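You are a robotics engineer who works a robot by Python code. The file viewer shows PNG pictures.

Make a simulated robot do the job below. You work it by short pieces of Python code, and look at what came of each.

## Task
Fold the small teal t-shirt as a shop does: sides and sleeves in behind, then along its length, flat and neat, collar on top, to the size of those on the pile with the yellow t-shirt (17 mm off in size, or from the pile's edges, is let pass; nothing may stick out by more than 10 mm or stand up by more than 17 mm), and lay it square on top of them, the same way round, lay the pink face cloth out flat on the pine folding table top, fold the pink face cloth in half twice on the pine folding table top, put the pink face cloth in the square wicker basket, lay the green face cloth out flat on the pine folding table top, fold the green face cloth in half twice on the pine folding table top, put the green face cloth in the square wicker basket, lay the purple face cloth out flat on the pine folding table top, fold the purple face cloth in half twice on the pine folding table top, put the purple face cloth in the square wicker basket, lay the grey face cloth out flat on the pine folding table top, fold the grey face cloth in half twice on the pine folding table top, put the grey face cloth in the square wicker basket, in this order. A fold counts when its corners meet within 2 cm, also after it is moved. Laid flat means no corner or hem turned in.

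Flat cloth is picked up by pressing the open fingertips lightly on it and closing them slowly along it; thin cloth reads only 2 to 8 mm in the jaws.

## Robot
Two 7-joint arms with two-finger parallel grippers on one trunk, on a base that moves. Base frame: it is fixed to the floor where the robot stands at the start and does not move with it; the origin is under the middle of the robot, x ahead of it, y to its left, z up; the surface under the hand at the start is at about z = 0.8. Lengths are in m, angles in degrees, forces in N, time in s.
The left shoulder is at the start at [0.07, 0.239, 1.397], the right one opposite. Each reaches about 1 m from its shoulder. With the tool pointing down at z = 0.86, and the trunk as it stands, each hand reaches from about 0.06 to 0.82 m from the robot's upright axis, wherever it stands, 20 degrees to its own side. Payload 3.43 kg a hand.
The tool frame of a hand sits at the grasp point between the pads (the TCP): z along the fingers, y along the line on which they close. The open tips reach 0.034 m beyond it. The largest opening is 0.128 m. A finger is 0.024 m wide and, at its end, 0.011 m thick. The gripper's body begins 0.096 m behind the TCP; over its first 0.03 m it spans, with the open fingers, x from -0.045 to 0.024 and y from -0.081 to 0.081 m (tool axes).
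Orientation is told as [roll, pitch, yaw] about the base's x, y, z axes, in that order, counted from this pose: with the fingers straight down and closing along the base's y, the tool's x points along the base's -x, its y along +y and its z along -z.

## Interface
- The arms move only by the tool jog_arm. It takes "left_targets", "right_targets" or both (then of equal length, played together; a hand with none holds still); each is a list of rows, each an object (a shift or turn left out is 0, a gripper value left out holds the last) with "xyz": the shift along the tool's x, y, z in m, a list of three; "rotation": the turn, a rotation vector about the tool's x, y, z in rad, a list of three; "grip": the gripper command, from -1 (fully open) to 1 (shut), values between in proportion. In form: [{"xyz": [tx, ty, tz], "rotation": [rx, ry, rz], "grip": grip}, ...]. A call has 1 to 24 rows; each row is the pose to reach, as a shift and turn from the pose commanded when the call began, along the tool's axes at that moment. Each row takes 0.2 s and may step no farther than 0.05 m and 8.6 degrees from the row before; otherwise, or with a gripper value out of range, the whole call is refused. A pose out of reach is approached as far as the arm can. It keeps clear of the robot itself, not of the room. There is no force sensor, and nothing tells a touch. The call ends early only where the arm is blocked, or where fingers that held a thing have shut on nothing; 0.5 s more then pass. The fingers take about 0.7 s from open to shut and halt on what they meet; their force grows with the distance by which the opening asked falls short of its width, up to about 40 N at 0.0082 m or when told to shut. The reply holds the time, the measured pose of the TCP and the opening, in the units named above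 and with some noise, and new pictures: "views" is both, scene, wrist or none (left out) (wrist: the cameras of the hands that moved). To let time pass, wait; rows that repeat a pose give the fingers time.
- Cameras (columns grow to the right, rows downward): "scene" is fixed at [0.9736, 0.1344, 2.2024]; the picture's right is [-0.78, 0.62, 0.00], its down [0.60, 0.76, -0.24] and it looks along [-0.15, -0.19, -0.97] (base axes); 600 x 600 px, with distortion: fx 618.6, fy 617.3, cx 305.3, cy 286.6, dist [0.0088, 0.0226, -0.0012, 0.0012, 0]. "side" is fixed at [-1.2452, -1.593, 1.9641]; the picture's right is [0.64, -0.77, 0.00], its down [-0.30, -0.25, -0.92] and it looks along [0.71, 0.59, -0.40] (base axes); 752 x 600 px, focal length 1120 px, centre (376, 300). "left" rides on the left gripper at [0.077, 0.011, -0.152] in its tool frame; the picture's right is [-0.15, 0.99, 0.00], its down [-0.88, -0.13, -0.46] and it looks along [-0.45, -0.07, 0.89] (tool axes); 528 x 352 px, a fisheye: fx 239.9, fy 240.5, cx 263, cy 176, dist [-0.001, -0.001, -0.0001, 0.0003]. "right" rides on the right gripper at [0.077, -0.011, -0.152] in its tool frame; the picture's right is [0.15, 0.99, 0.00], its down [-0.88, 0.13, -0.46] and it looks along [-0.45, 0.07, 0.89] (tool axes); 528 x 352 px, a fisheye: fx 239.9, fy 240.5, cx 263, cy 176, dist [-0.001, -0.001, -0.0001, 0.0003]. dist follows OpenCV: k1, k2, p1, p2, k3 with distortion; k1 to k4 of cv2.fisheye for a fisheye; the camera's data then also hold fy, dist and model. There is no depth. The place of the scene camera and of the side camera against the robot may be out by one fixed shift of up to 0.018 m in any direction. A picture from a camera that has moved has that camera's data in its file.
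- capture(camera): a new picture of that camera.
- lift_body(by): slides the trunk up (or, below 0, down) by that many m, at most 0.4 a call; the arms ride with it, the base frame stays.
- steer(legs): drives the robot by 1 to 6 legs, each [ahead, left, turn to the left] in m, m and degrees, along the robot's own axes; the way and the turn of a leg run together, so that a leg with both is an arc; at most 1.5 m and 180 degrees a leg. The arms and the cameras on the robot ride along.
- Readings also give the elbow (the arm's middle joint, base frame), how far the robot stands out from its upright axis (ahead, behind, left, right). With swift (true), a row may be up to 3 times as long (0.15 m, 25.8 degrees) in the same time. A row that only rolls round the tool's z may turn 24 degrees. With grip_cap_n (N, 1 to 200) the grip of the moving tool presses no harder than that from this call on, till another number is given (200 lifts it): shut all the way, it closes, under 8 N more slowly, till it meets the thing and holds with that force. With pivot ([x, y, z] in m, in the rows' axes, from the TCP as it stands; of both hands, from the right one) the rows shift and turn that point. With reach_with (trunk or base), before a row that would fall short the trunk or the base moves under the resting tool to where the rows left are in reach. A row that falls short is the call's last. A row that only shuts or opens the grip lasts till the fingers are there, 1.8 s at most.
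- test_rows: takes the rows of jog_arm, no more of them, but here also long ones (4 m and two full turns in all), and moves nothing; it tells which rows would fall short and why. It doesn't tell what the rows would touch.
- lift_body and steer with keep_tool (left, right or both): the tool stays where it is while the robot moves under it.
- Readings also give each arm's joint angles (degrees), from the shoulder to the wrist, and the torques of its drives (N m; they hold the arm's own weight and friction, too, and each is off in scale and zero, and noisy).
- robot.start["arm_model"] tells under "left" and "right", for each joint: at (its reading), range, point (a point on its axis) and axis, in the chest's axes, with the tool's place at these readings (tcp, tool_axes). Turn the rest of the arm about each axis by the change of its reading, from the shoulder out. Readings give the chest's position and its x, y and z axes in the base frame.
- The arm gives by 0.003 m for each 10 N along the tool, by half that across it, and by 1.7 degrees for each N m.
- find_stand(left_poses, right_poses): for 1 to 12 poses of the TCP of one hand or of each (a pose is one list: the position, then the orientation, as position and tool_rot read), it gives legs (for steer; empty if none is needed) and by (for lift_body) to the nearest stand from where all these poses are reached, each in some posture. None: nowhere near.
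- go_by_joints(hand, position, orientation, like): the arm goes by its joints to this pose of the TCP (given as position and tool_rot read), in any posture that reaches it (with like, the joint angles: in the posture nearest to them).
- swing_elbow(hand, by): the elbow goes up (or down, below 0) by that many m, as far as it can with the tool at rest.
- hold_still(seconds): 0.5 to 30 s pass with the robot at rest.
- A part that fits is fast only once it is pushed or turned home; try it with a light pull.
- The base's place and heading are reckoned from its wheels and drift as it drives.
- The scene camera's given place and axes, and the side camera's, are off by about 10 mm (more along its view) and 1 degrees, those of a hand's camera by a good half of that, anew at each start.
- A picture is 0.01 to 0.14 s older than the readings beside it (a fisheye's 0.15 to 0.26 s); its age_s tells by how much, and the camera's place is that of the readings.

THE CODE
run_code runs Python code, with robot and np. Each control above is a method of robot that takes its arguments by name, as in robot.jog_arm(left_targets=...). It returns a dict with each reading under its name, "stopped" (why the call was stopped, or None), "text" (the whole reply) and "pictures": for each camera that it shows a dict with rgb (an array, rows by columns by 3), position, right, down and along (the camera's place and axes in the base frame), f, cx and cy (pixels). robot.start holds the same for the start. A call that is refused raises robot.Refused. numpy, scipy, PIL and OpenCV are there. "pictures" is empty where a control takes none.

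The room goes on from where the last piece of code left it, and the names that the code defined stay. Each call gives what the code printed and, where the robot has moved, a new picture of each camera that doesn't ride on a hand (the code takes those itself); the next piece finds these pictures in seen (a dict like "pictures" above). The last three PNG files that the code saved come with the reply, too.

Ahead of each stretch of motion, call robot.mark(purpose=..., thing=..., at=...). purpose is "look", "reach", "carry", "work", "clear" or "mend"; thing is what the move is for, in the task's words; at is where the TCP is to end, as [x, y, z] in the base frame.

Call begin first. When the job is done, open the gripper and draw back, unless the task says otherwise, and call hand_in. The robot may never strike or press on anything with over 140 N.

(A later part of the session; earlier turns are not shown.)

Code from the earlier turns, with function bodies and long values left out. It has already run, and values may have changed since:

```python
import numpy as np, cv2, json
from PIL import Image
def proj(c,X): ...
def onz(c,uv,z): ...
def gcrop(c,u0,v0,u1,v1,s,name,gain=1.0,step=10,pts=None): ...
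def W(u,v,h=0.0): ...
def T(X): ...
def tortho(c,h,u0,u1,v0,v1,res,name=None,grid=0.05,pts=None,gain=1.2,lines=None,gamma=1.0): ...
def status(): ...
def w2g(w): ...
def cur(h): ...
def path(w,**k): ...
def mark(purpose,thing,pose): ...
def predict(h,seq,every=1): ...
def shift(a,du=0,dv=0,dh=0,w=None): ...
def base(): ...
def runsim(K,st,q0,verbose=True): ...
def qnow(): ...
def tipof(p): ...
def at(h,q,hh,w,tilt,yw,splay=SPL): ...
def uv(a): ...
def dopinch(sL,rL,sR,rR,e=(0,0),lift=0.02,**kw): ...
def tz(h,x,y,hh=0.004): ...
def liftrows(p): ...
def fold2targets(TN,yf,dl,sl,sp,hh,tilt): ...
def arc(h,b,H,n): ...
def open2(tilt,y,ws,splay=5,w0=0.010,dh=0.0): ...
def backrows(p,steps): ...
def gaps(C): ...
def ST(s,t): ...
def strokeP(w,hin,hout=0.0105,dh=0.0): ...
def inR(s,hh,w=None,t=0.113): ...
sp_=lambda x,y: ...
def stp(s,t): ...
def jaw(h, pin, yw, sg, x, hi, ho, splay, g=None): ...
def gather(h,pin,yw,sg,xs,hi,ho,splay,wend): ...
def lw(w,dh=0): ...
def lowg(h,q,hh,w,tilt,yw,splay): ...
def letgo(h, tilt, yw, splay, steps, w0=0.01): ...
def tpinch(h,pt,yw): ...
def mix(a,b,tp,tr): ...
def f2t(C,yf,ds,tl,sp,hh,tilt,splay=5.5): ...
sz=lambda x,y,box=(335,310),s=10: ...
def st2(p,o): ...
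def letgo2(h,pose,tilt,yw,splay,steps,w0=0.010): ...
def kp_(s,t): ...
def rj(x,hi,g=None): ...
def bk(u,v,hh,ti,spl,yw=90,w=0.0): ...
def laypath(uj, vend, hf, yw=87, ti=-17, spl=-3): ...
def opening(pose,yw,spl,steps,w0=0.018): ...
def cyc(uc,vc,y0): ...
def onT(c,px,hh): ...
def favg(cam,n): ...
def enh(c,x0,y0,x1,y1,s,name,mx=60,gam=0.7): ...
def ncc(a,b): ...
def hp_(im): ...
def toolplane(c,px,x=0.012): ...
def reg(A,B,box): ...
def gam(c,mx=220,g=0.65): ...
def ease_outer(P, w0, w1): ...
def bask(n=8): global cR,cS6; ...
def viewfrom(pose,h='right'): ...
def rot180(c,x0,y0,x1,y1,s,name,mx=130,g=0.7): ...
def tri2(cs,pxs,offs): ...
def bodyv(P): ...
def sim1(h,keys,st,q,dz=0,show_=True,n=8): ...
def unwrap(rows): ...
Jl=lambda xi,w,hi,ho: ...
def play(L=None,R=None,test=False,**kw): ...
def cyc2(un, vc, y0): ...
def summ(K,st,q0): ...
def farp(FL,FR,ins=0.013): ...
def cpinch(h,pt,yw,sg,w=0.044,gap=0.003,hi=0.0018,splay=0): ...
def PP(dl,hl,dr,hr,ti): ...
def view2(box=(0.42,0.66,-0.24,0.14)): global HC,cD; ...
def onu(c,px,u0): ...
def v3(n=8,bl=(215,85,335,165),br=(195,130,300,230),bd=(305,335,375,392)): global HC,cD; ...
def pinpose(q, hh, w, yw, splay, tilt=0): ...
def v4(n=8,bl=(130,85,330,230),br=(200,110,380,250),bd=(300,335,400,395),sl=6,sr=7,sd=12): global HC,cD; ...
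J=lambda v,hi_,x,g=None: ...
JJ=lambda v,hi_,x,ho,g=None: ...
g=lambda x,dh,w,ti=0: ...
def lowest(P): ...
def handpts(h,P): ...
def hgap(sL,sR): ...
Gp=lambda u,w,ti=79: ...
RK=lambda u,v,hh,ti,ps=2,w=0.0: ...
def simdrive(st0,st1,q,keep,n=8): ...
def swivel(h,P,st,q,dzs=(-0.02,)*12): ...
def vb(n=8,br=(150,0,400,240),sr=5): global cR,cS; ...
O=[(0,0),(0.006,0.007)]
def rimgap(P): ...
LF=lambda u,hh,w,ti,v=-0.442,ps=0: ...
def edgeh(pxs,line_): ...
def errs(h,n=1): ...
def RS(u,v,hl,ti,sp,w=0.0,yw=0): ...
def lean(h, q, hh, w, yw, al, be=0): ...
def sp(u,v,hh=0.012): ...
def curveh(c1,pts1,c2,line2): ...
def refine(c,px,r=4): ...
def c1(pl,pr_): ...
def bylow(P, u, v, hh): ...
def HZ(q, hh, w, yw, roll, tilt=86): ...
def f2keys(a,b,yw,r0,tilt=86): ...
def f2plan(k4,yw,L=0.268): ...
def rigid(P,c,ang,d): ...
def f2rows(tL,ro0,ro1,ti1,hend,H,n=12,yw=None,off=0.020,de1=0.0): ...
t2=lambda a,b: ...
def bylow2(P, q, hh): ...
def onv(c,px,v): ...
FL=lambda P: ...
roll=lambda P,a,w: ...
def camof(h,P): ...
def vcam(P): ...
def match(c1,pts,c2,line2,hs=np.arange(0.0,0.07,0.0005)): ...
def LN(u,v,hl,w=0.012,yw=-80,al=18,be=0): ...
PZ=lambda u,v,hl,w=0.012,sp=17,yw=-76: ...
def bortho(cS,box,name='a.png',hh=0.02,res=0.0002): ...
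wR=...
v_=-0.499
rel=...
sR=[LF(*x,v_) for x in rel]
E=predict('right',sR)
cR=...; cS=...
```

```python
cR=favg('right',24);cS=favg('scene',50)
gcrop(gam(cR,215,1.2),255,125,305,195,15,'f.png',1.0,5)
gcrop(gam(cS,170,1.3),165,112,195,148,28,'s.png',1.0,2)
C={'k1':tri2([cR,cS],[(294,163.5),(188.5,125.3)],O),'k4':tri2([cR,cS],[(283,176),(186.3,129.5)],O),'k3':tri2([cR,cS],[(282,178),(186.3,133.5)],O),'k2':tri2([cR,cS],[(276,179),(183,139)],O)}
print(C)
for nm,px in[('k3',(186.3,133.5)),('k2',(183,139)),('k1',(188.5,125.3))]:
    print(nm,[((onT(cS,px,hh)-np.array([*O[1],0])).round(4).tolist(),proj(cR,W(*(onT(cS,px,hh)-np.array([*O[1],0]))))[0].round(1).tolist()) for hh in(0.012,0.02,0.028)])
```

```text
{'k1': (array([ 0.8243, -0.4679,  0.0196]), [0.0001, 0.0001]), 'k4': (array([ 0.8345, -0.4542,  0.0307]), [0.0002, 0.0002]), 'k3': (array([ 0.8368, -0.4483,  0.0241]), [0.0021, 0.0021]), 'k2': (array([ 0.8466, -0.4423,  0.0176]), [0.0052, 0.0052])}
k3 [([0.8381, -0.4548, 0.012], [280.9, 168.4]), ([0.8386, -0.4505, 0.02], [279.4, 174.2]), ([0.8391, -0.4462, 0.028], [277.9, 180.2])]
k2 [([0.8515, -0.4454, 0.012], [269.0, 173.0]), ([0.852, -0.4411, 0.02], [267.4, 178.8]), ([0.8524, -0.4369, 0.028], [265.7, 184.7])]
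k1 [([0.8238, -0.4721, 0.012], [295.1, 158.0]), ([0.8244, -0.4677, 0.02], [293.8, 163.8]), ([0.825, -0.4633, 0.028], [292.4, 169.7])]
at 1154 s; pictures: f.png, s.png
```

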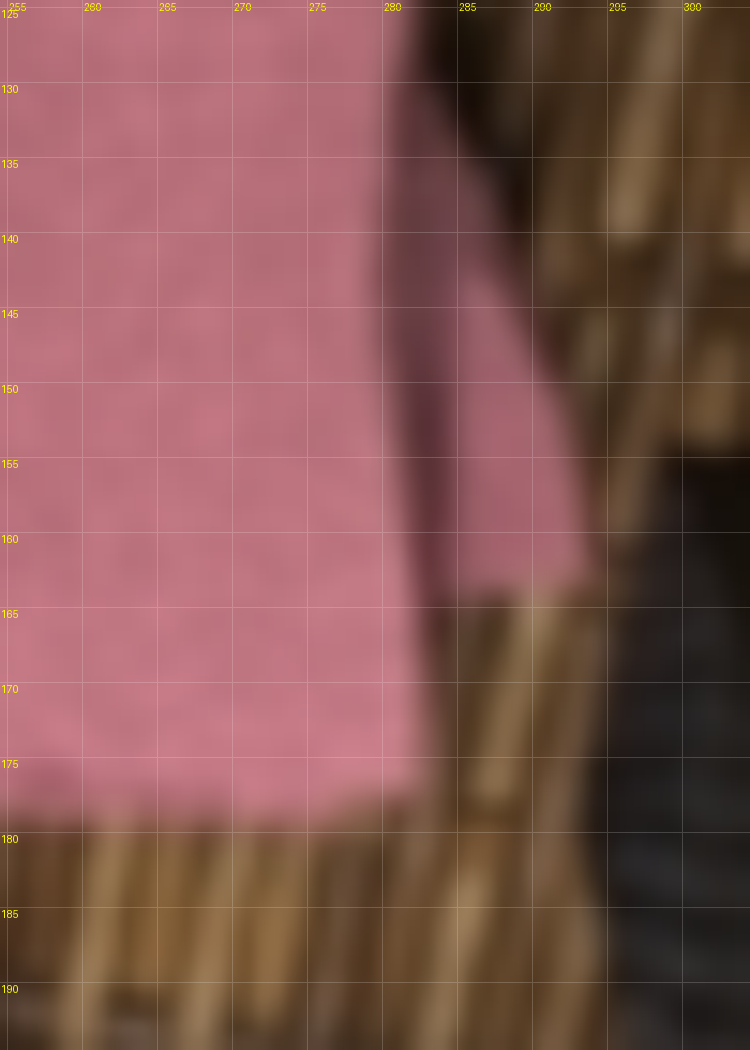

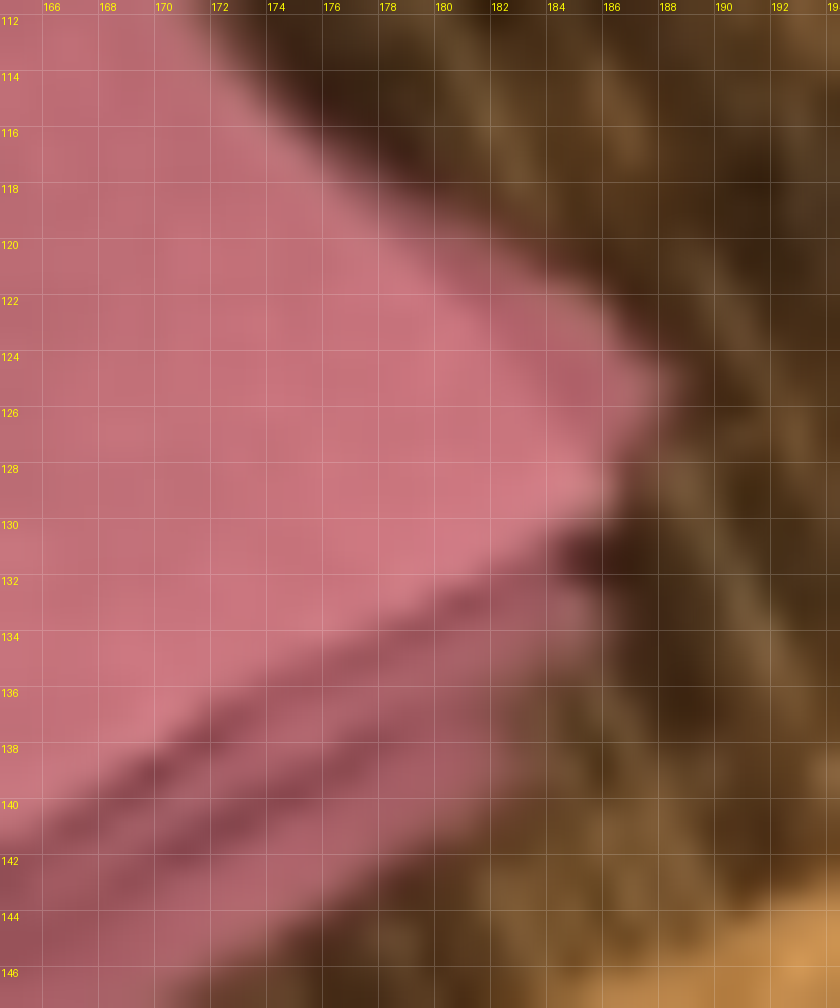

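```python
k4=np.array([0.8345,-0.4542]);yk=-81
pt=k4+uv(9)*0.016;e=-uv(yk);pin=pt-e*0.038
J=jaw('right',pin,yk,-1,0.050,0.027,0.036,6)
print(tipof(J),rimgap(J))
sR=path([cur('right'),mix(cur('right'),shift(J,dh=0.06),0.6,0.7),shift(J,dh=0.035),J],step=0.022,ang=7.5);E=predict('right',sR);print(len(sR),np.min([rimgap(P) for P in sR],0))
mark('mend','pink face cloth',J)
r=play(None,sR);status()
cR=favg('right',20);cS=favg('scene',20)
gcrop(gam(cR,205,0.9),215,90,335,190,9,'f.png',1.0,5)
gcrop(gam(cS,165,0.8),120,85,205,170,11,'s.png',1.0,10)
```

```text
[ 0.85240054 -0.4649403   0.0315    ] (0.046, 0.045)
right elbow v range -0.56 -0.49 h min 0.29 end [ 0.49 -0.49  0.29] q [29, 31, -11, 69, 44, -91, -9] res 0.0002
14 [0.032 0.039]
left tcp [0.7413 0.1673 0.132 ] err [ 0.4 -0.7 -0.2] ori [-63.3  11.8 -16.4] w 0.0441 elbow [0.56 0.44 0.38] q [51, 37, -80, 116, 37, -97, 12]
right tcp [ 0.8499 -0.4714  0.0651] err [0.1 0.1 0.3] ori [ 8.1 11.  -4.2] w 0.0502 elbow [ 0.49 -0.49  0.29] q [29, 31, -10, 70, 44, -92, -8]
t 1156.8 stopped None chest z 1.3953
at 1157 s; pictures: scene, side, f.png, s.png
```

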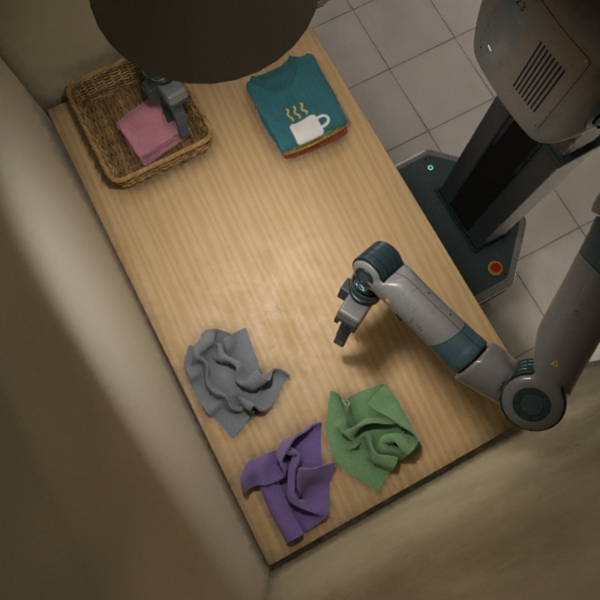

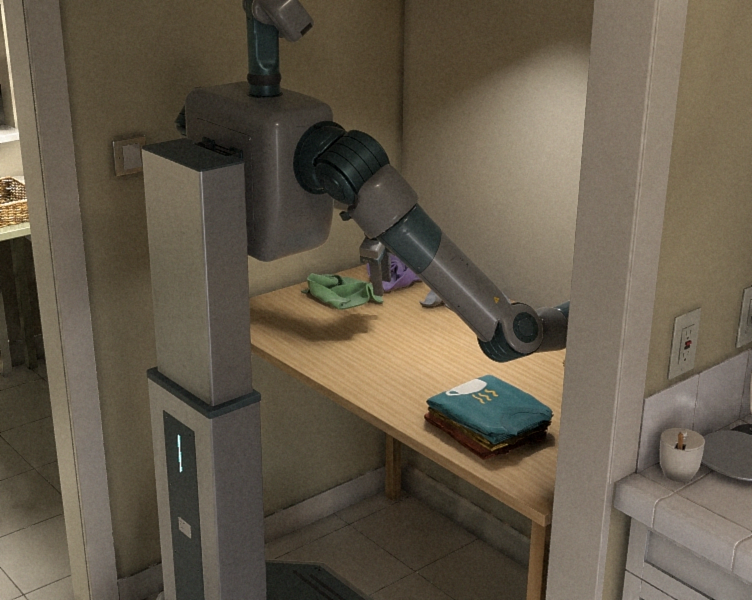

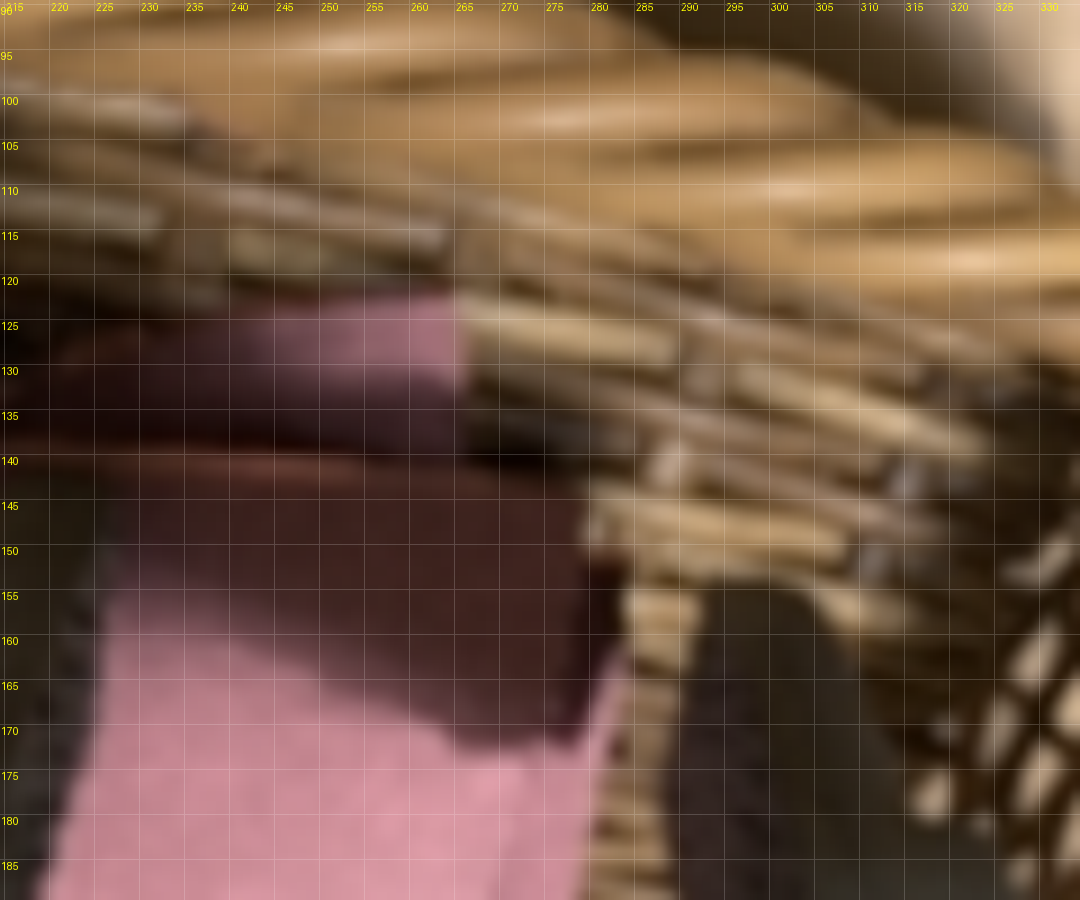

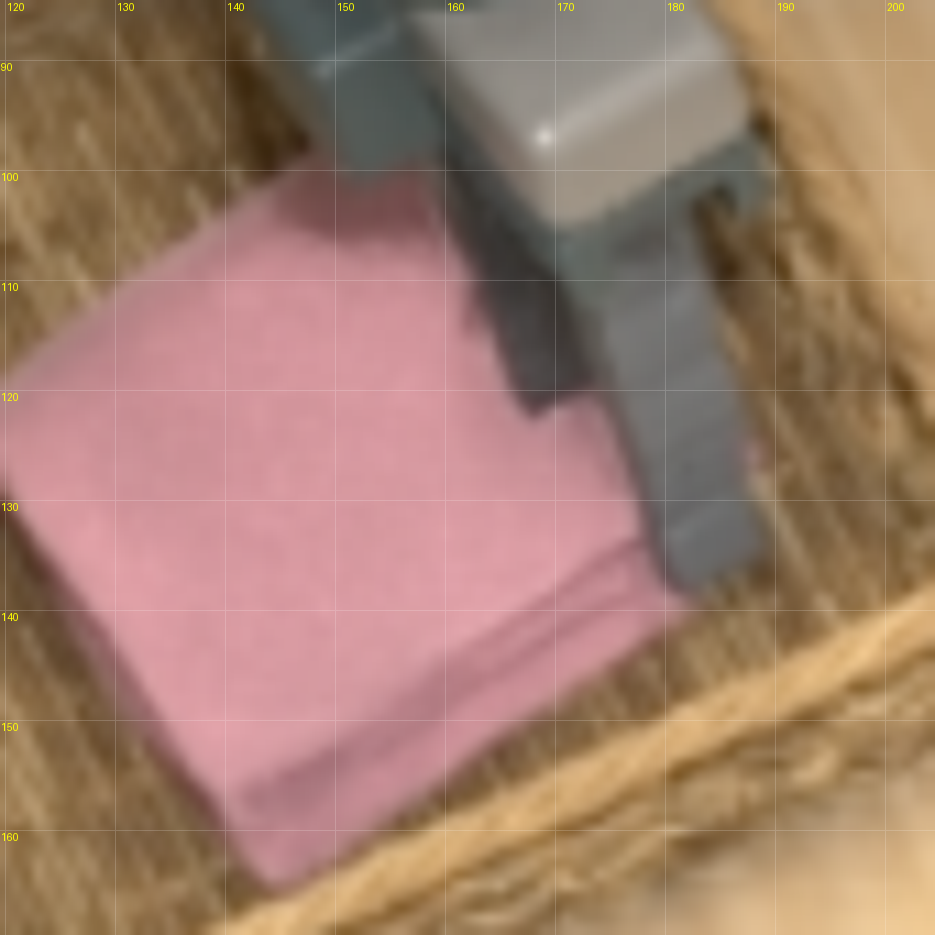

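```python
for nm,px in[('k4',(279.3,143.3)),('k3',(281.5,148.5)),('k2',(284,152)),('k1',(266,122))]:
    print(nm,[onT(cR,px,hh).round(4).tolist() for hh in(0.015,0.02,0.025,0.03,0.035)])
gcrop(gam(cR,120,0.7),255,130,305,200,14,'f.png',1.0,5)
```

```text
k4 [[0.8402, -0.4474, 0.015], [0.8382, -0.4493, 0.02], [0.8361, -0.4513, 0.025], [0.834, -0.4533, 0.03], [0.8319, -0.4552, 0.035]]
k3 [[0.8445, -0.4437, 0.015], [0.8423, -0.4458, 0.02], [0.8401, -0.4478, 0.025], [0.8379, -0.4499, 0.03], [0.8357, -0.452, 0.035]]
k2 [[0.8472, -0.4403, 0.015], [0.845, -0.4425, 0.02], [0.8427, -0.4446, 0.025], [0.8404, -0.4468, 0.03], [0.8382, -0.4489, 0.035]]
k1 [[0.8246, -0.4647, 0.015], [0.823, -0.4662, 0.02], [0.8213, -0.4677, 0.025], [0.8197, -0.4692, 0.03], [0.8181, -0.4706, 0.035]]
at 1157 s; pictures: f.png
```

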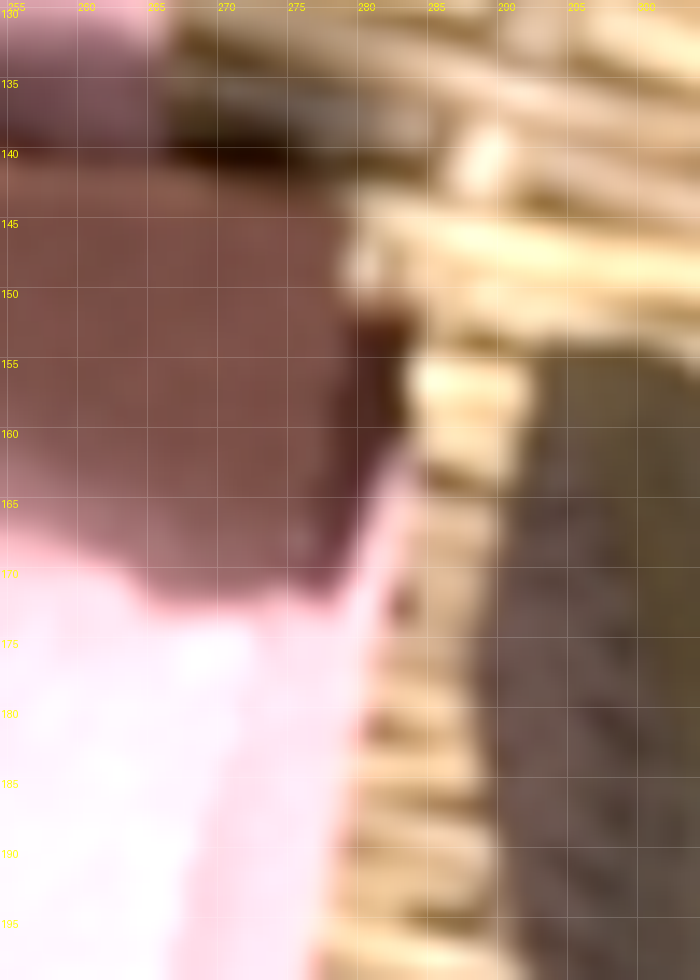

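```python
xs=[0.043,0.0405,0.036,0.0315,0.027,0.0225,0.018,0.0135]
ho=[0.033,0.0272,0.0266,0.0263,0.026,0.0258,0.0258,0.0258]
st,rows=gather('right',pin,yk,-1,np.array(xs),0.0262,ho,5,0.005)
sR=[st]+rows+[shift(rows[-1],dh=0.004),shift(rows[-1],0.002,-0.002,0.014),shift(rows[-1],0.005,-0.005,0.03)]
r=play(None,sR,grip_cap_n=20);status()
cR=favg('right',14);cS=favg('scene',20)
gcrop(gam(cR,205,0.65),180,70,360,230,6,'f.png',1.0,10)
gcrop(gam(cS,165,0.8),115,85,205,170,11,'s.png',1.0,10)
```

```text
left tcp [0.7413 0.1672 0.132 ] err [ 0.5 -0.8 -0.2] ori [-63.3  11.8 -16.4] w 0.0441 elbow [0.56 0.44 0.38] q [51, 37, -80, 116, 37, -97, 12]
right tcp [ 0.8579 -0.4912  0.09  ] err [ 0.1 -0.   0. ] ori [ 9.1 -1.  -5.2] w 0.0046 elbow [ 0.5 -0.5  0.3] q [30, 33, -15, 76, 35, -94, -4]
t 1160.2 stopped None chest z 1.3953
at 1160 s; pictures: scene, side, f.png, s.png
```

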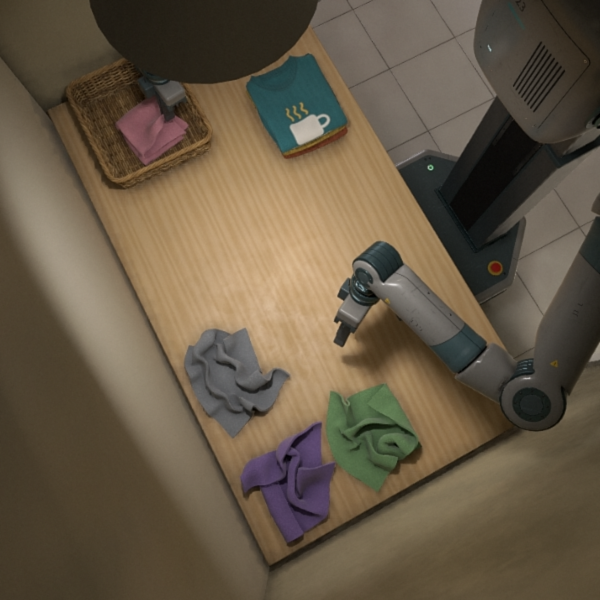

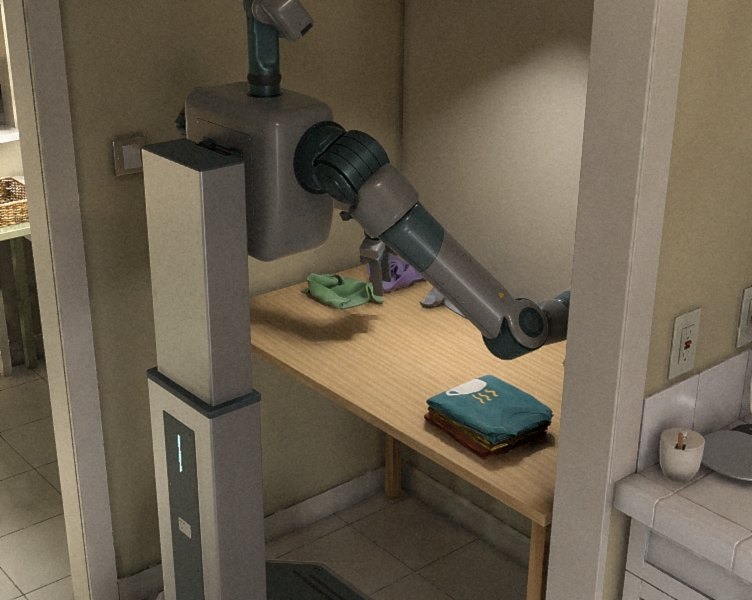

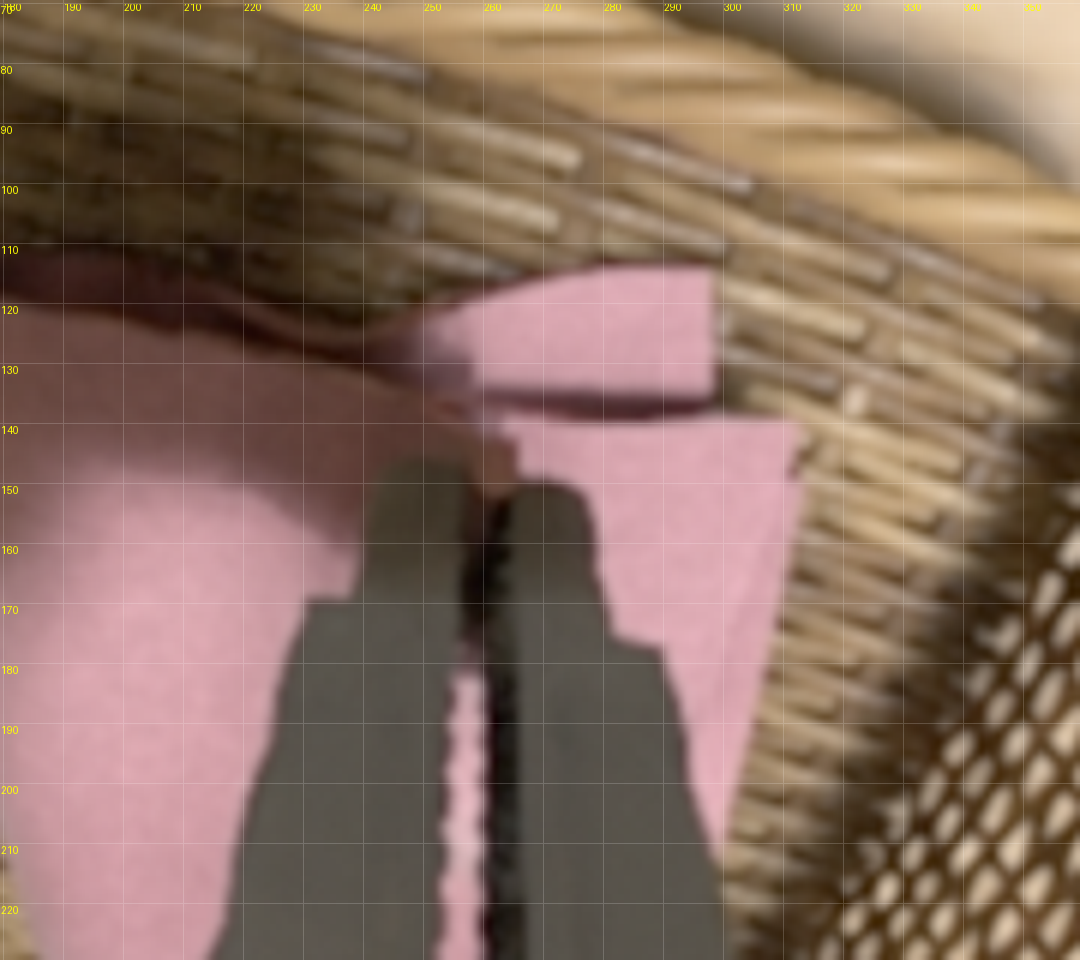

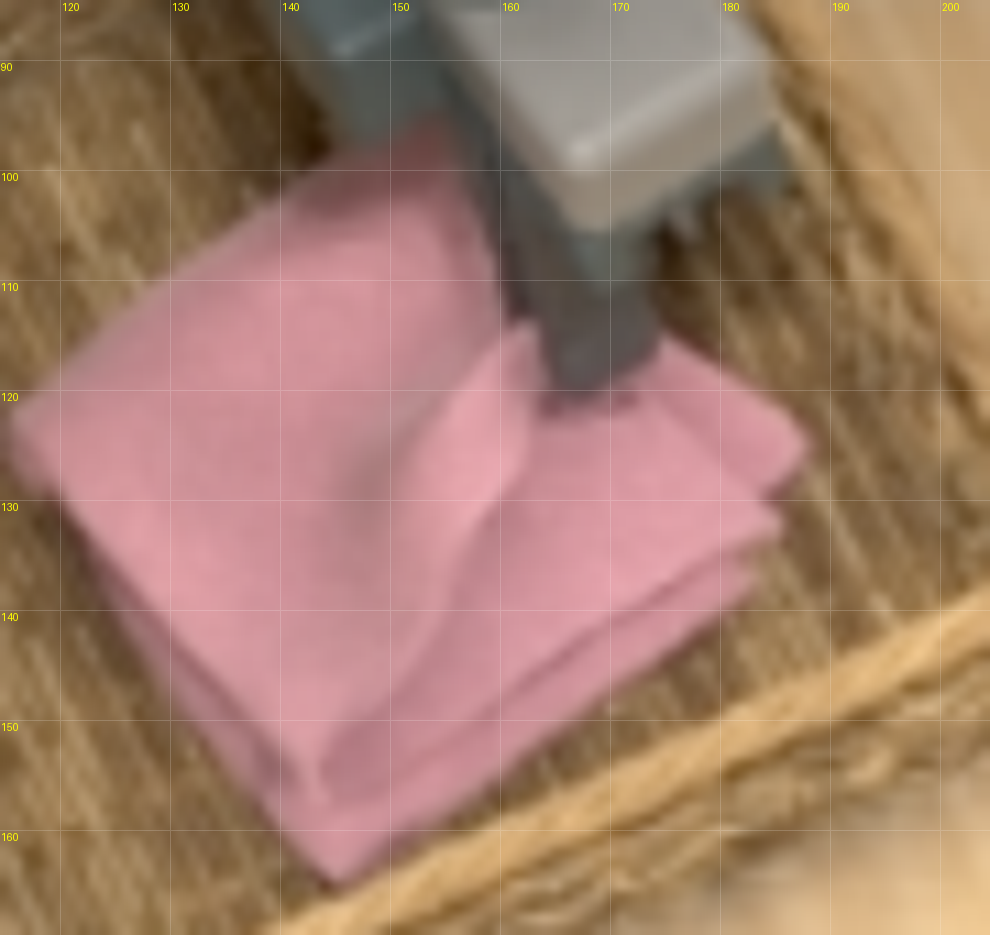

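```python
cD=favg('side',2)
for z in(1.5,1.6,1.7,1.8,1.9):
    X=onz(cS,(205,-30),z)[0];Xe=onz(cS,(205,83),z)[0];print(z,T(X).round(2),'r',np.linalg.norm(X-Xe).round(2),'side px',proj(cD,X).round(0))
q0=qnow()['right']
K=[('c',cur('right')),('a',lean('right',(0.885,-0.50),0.17,0,-72,14)),('b',lean('right',(0.90,-0.48),0.31,0,-55,32)),('c',lean('right',(0.89,-0.42),0.445,0,-35,48)),('d',lean('right',(0.87,-0.28),0.45,0,-18,48)),('e',RK(0.85,-0.10,0.41,42,0))]
sim1('right',K,base(),q0.copy())
```

```text
1.5 [ 0.76 -0.28  0.7 ] r 0.16 side px [[533.  76.]]
1.6 [ 0.79 -0.19  0.8 ] r 0.14 side px [[514.  19.]]
1.7 [ 0.81 -0.11  0.9 ] r 0.12 side px [[495. -36.]]
1.8 [ 0.84 -0.03  1.  ] r 0.1 side px [[478. -89.]]
1.9 [0.86 0.05 1.1 ] r 0.07 side px [[ 460. -141.]]
   c      el [ 0.5 -0.5  0.3] ev -0.5 -0.5 wrist(chest) [ 0.61 -0.46 -0.27] q [30, 32, -16, 74, 35, -94, -4] 
   a      el [ 0.5  -0.53  0.33] ev -0.53 -0.5 wrist(chest) [ 0.6  -0.47 -0.17] q [33, 38, -13, 87, 40, -98, -9] 
   b      el [ 0.49 -0.57  0.35] ev -0.57 -0.54 wrist(chest) [ 0.54 -0.45 -0.06] q [33, 44, -10, 106, 43, -96, -16] 
   c      el [ 0.51 -0.58  0.39] ev -0.58 -0.57 wrist(chest) [ 0.47 -0.39  0.03] q [40, 46, -13, 123, 42, -98, -23] 
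   d      el [ 0.58 -0.51  0.4 ] ev -0.57 -0.51 wrist(chest) [ 0.45 -0.25  0.03] q [51, 36, -31, 131, 34, -110, -24] 
   e      el [ 0.67 -0.4   0.45] ev -0.49 -0.4 wrist(chest) [ 0.45 -0.07  0.01] q [67, 21, -61, 124, 35, -115, -16]
at 1160 s; pictures: none, as the robot has not moved
```

```python
wR=[cur('right'),lean('right',(0.885,-0.49),0.17,0,-72,13),lean('right',(0.90,-0.455),0.32,0,-56,30),lean('right',(0.90,-0.395),0.455,0,-38,46),lean('right',(0.885,-0.27),0.46,0,-20,49),RK(0.87,-0.13,0.425,47,-5)]
sR=path(wR,step=0.035,ang=7);E=predict('right',sR);print(len(sR),hgap([cur('left')],sR).min())
if E[:,1].min()>-0.585:
    r=play(None,sR,grip_cap_n=25);status()
    cR=favg('right',8);cS=favg('scene',10);cD=favg('side',8)
    gcrop(gam(cR,205,0.7),150,40,450,300,3,'f.png',1.0,20)
    gcrop(gam(cS,195,0.8),150,110,290,270,6,'s.png',1.0,10)
    gcrop(gam(cD,215,0.8),450,140,570,360,5,'d.png',1.0,10)
```

```text
right elbow v range -0.56 -0.42 h min 0.3 end [ 0.67 -0.42  0.46] q [68, 23, -62, 124, 30, -115, -14] res 0.0002
21 0.177
left tcp [0.7412 0.1677 0.1318] err [ 0.4 -0.3 -0.4] ori [-63.3  11.8 -16.4] w 0.0441 elbow [0.56 0.44 0.38] q [51, 37, -80, 116, 37, -97, 12]
right tcp [ 0.8449 -0.1269  0.4483] err [-0.3  0.9  0.1] ori [ 86.4  -3.7 -47. ] w 0.0046 elbow [ 0.68 -0.45  0.55] q [82, 28, -79, 125, 40, -106, 1]
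t 1165.1 stopped None chest z 1.3954
at 1173 s; pictures: scene, side, f.png, s.png, d.png
```

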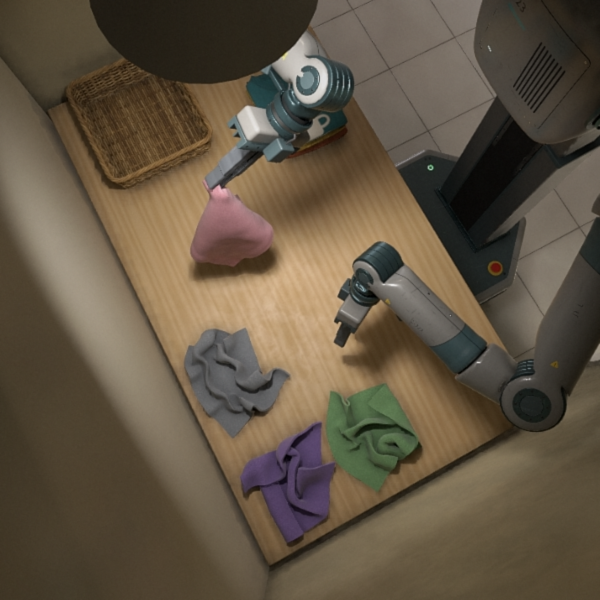

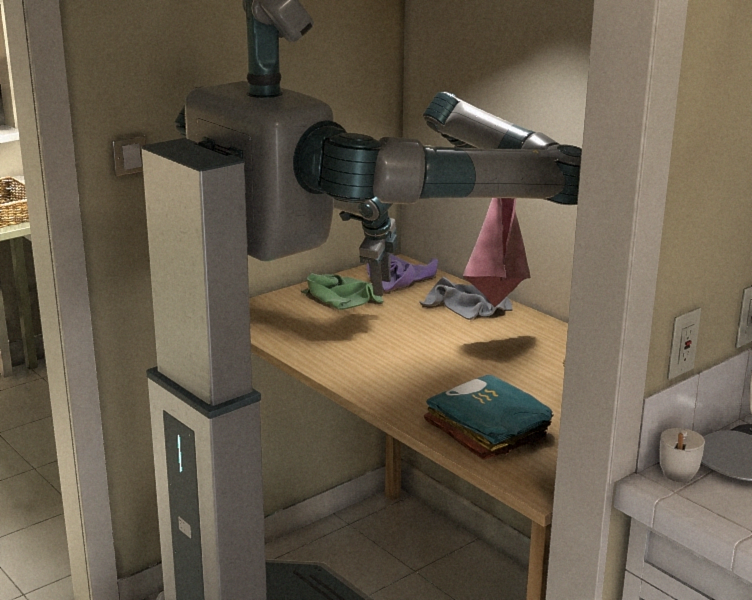

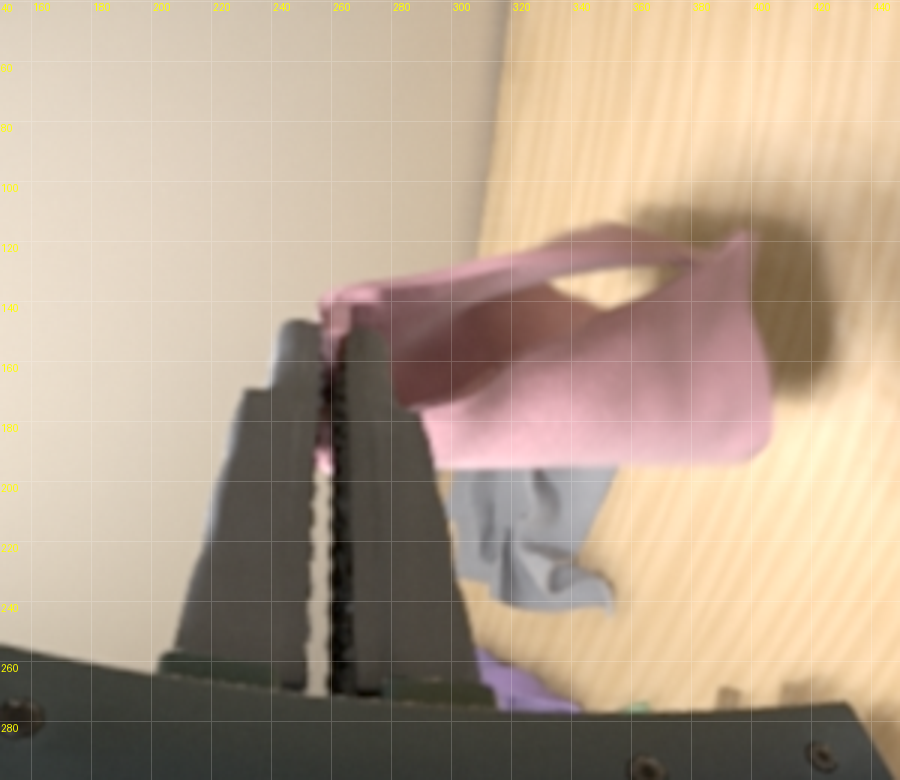

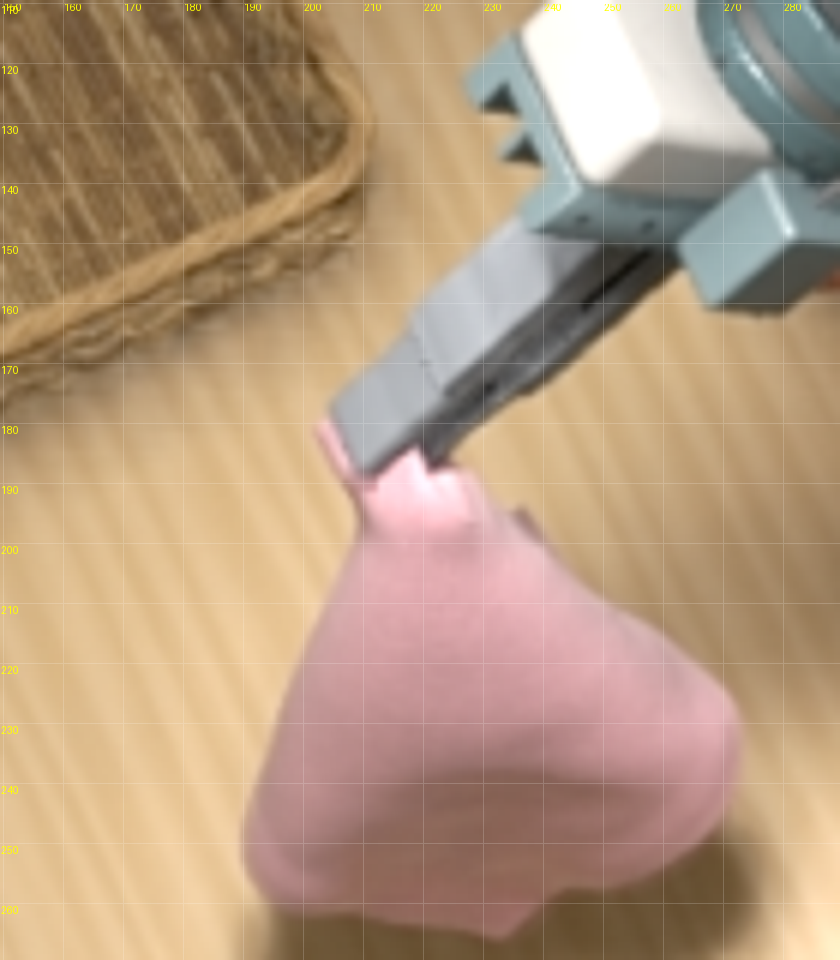

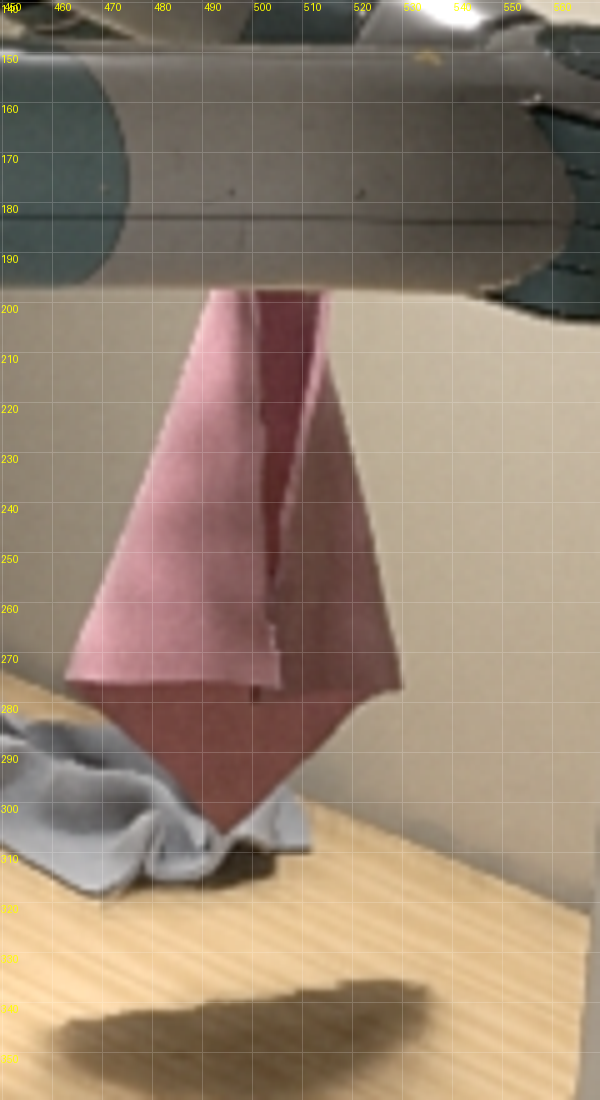

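```python
q0=qnow()
for yw_ in(45,60):
    K=[('c',(cur('left'),cur('right'))),('p1',(cur('left'),RK(0.94,-0.16,0.385,45,yw_))),('p2',(cur('left'),RK(0.95,-0.16,0.335,43,yw_))),('p3',(cur('left'),RK(0.87,-0.14,0.255,36,yw_))),('p4',(cur('left'),RK(0.77,-0.115,0.15,26,yw_-5))),('p5',(cur('left'),RK(0.665,-0.09,0.065,18,yw_-20))),('pin',(at('left',(0.87,-0.11),0.02,0.05,0,-100,0),RK(0.665,-0.09,0.065,18,yw_-20)))]
    runsim(K,base(),q0)
```

```text
c      | l el [0.56 0.44 0.38] q [51, 37, -80, 114, 37, -96, 12]  | r el [ 0.68 -0.45  0.55] q [82, 28, -79, 124, 40, -105, 0]  gap 0.218
p1     | l el [0.56 0.44 0.38] q [51, 37, -80, 114, 37, -96, 12]  | r el [ 0.6  -0.56  0.55] q [81, 47, -81, 105, 72, -51, -73]  gap 0.338
p2     | l el [0.56 0.44 0.38] q [51, 37, -80, 114, 37, -96, 12]  | r el [ 0.61 -0.55  0.53] q [77, 45, -82, 101, 71, -49, -75]  gap 0.328
p3     | l el [0.56 0.44 0.38] q [51, 37, -80, 114, 37, -96, 12]  | r el [ 0.6  -0.55  0.5 ] q [72, 44, -86, 111, 59, -54, -61]  gap 0.260
p4     | l el [0.56 0.44 0.38] q [51, 37, -80, 114, 37, -96, 12]  | r el [ 0.6  -0.52  0.44] q [63, 39, -91, 118, 44, -66, -43]  gap 0.196
p5     | l el [0.56 0.44 0.38] q [51, 37, -80, 114, 37, -96, 12]  | r el [ 0.59 -0.46  0.36] q [51, 30, -94, 121, 32, -81, -20]  gap 0.166
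pin    | l el [0.66 0.12 0.42] q [65, -7, -98, 42, 76, -69, -137]  | r el [ 0.59 -0.46  0.36] q [51, 30, -94, 121, 32, -81, -20]  gap 0.124
c      | l el [0.56 0.44 0.38] q [51, 37, -80, 114, 37, -96, 12]  | r el [ 0.68 -0.45  0.55] q [82, 28, -79, 124, 40, -105, 0]  gap 0.218
p1     | l el [0.56 0.44 0.38] q [51, 37, -80, 114, 37, -96, 12]  | r el [ 0.6  -0.56  0.55] q [80, 46, -79, 96, 93, -50, -103]  gap 0.349
p2     | l el [0.56 0.44 0.38] q [51, 37, -80, 114, 37, -96, 12]  | r el [ 0.61 -0.55  0.53] q [77, 44, -81, 92, 92, -49, -106]  gap 0.349
p3     | l el [0.56 0.44 0.38] q [51, 37, -80, 114, 37, -96, 12]  | r el [ 0.6  -0.55  0.51] q [74, 45, -87, 105, 76, -49, -89]  gap 0.282
p4     | l el [0.56 0.44 0.38] q [51, 37, -80, 114, 37, -96, 12]  | r el [ 0.6  -0.53  0.46] q [66, 41, -93, 115, 54, -58, -63]  gap 0.211
p5     | l el [0.56 0.44 0.38] q [51, 37, -80, 114, 37, -96, 12]  | r el [ 0.59 -0.48  0.37] q [53, 33, -96, 121, 36, -74, -35]  gap 0.180
pin    | l el [0.66 0.12 0.42] q [65, -7, -98, 42, 76, -69, -137]  | r el [ 0.59 -0.48  0.37] q [53, 33, -96, 121, 36, -74, -35]  gap 0.125
at 1173 s; pictures: none, as the robot has not moved
```

```python
wR=[cur('right'),RK(0.905,-0.11,0.405,45,30),RK(0.925,-0.095,0.365,42,62)]
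sR=path(wR,step=0.03,ang=7);E=predict('right',sR);print(len(sR))
if E[:,1].min()>-0.585:
    r=play(None,sR);status()
    cS=favg('scene',10);cD=favg('side',8)
    tortho(gam(cS,205,0.85),0.13,0.70,1.10,-0.30,0.15,0.0005,'a.png',gain=1.0)
    gcrop(gam(cD,215,0.8),450,160,570,360,5,'d.png',1.0,10)
```

```text
right elbow v range -0.53 -0.46 h min 0.54 end [ 0.63 -0.52  0.54] q [80, 39, -81, 97, 87, -52, -95] res 0.0001
11
left tcp [0.7411 0.1675 0.1319] err [ 0.3 -0.6 -0.3] ori [-63.3  11.8 -16.4] w 0.0441 elbow [0.56 0.44 0.38] q [51, 37, -80, 115, 37, -97, 12]
right tcp [ 0.9144 -0.115   0.3906] err [0.1 0.1 0.3] ori [144.2  36.3 -22.9] w 0.0043 elbow [ 0.63 -0.52  0.54] q [80, 40, -80, 99, 86, -53, -94]
t 1175.8 stopped None chest z 1.3969
at 1179 s; pictures: scene, side, a.png, d.png
```

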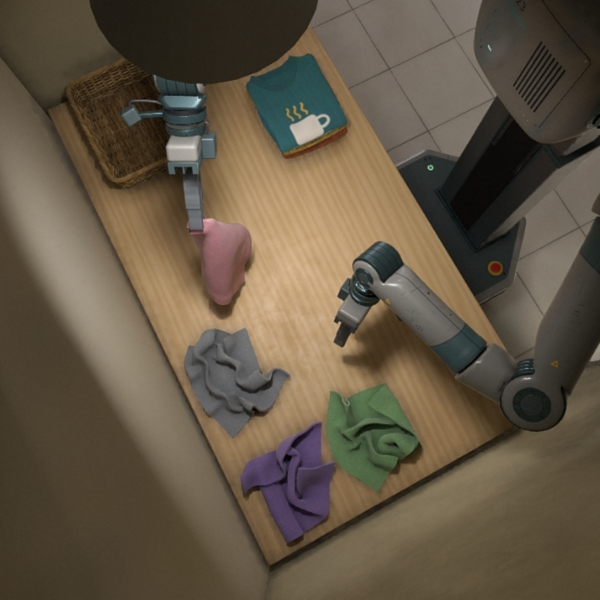

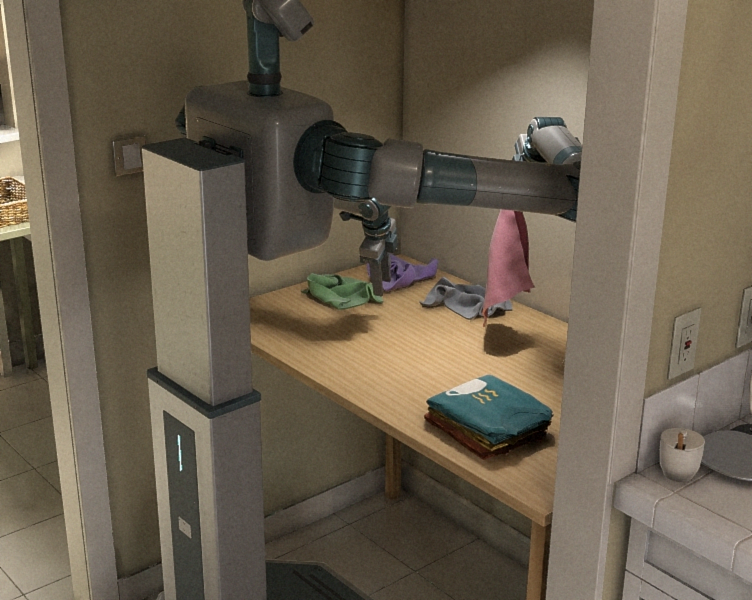

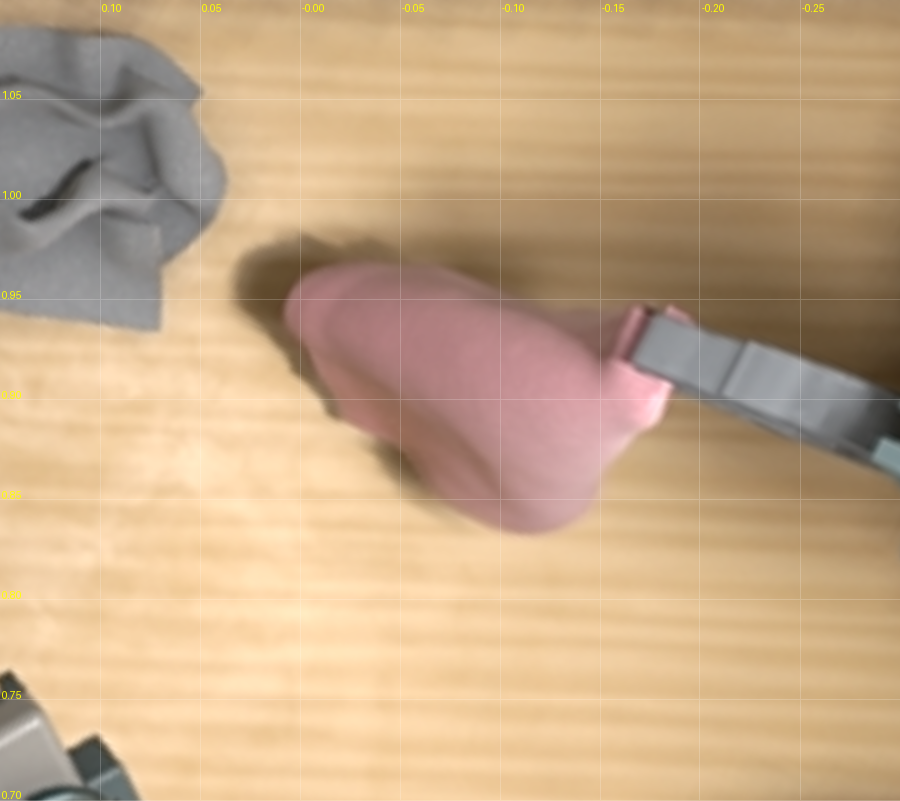

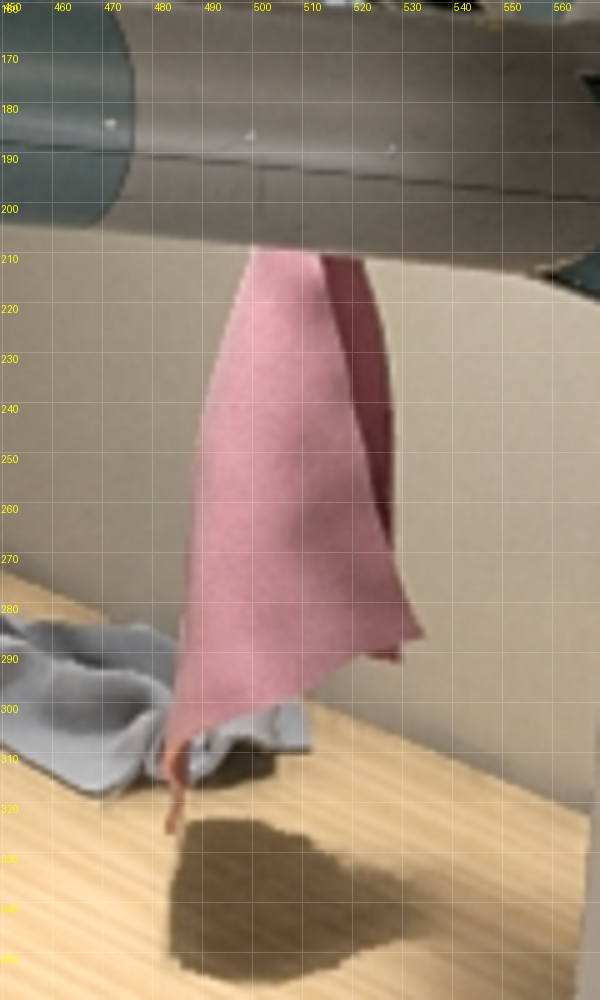

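```python
wR=[cur('right'),RK(0.925,-0.095,0.325,41,70),RK(0.86,-0.075,0.255,36,70),RK(0.765,-0.05,0.155,28,60),RK(0.665,-0.035,0.07,20,40)]
sR=path(wR,step=0.03,ang=7);E=predict('right',sR);print(len(sR),hgap([cur('left')],sR).min())
if E[:,1].min()>-0.585 and hgap([cur('left')],sR).min()>0.03:
    r=play(None,sR);status()
    cS=favg('scene',10);cD=favg('side',8)
    tortho(gam(cS,205,0.85),0.015,0.60,1.05,-0.25,0.20,0.0004,'a.png',gain=1.0)
    gcrop(gam(cD,215,0.8),380,270,540,380,6,'d.png',1.0,10)
    HC={h:favg(h,4) for h in('left','right')}
    Image.fromarray(np.vstack([gam(HC[h],230,0.8)['rgb'] for h in('left','right')])).resize((528*2,704*2),Image.BICUBIC).save('h.png')
```

```text
right elbow v range -0.52 -0.43 h min 0.35 end [ 0.6  -0.43  0.35] q [52, 26, -94, 118, 33, -78, -33] res 0.0
15 0.048
left tcp [0.7413 0.1681 0.1317] err [ 0.5  0.1 -0.5] ori [-63.3  11.8 -16.4] w 0.0441 elbow [0.56 0.44 0.38] q [51, 37, -80, 115, 37, -97, 12]
right tcp [ 0.6561 -0.0422  0.1019] err [ 0.   0.3 -0. ] ori [128.3  12.5 -15.6] w 0.0043 elbow [ 0.6  -0.43  0.35] q [51, 26, -93, 119, 33, -79, -33]
t 1182.6 stopped None chest z 1.3959
at 1183 s; pictures: scene, side, a.png, d.png, h.png
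```

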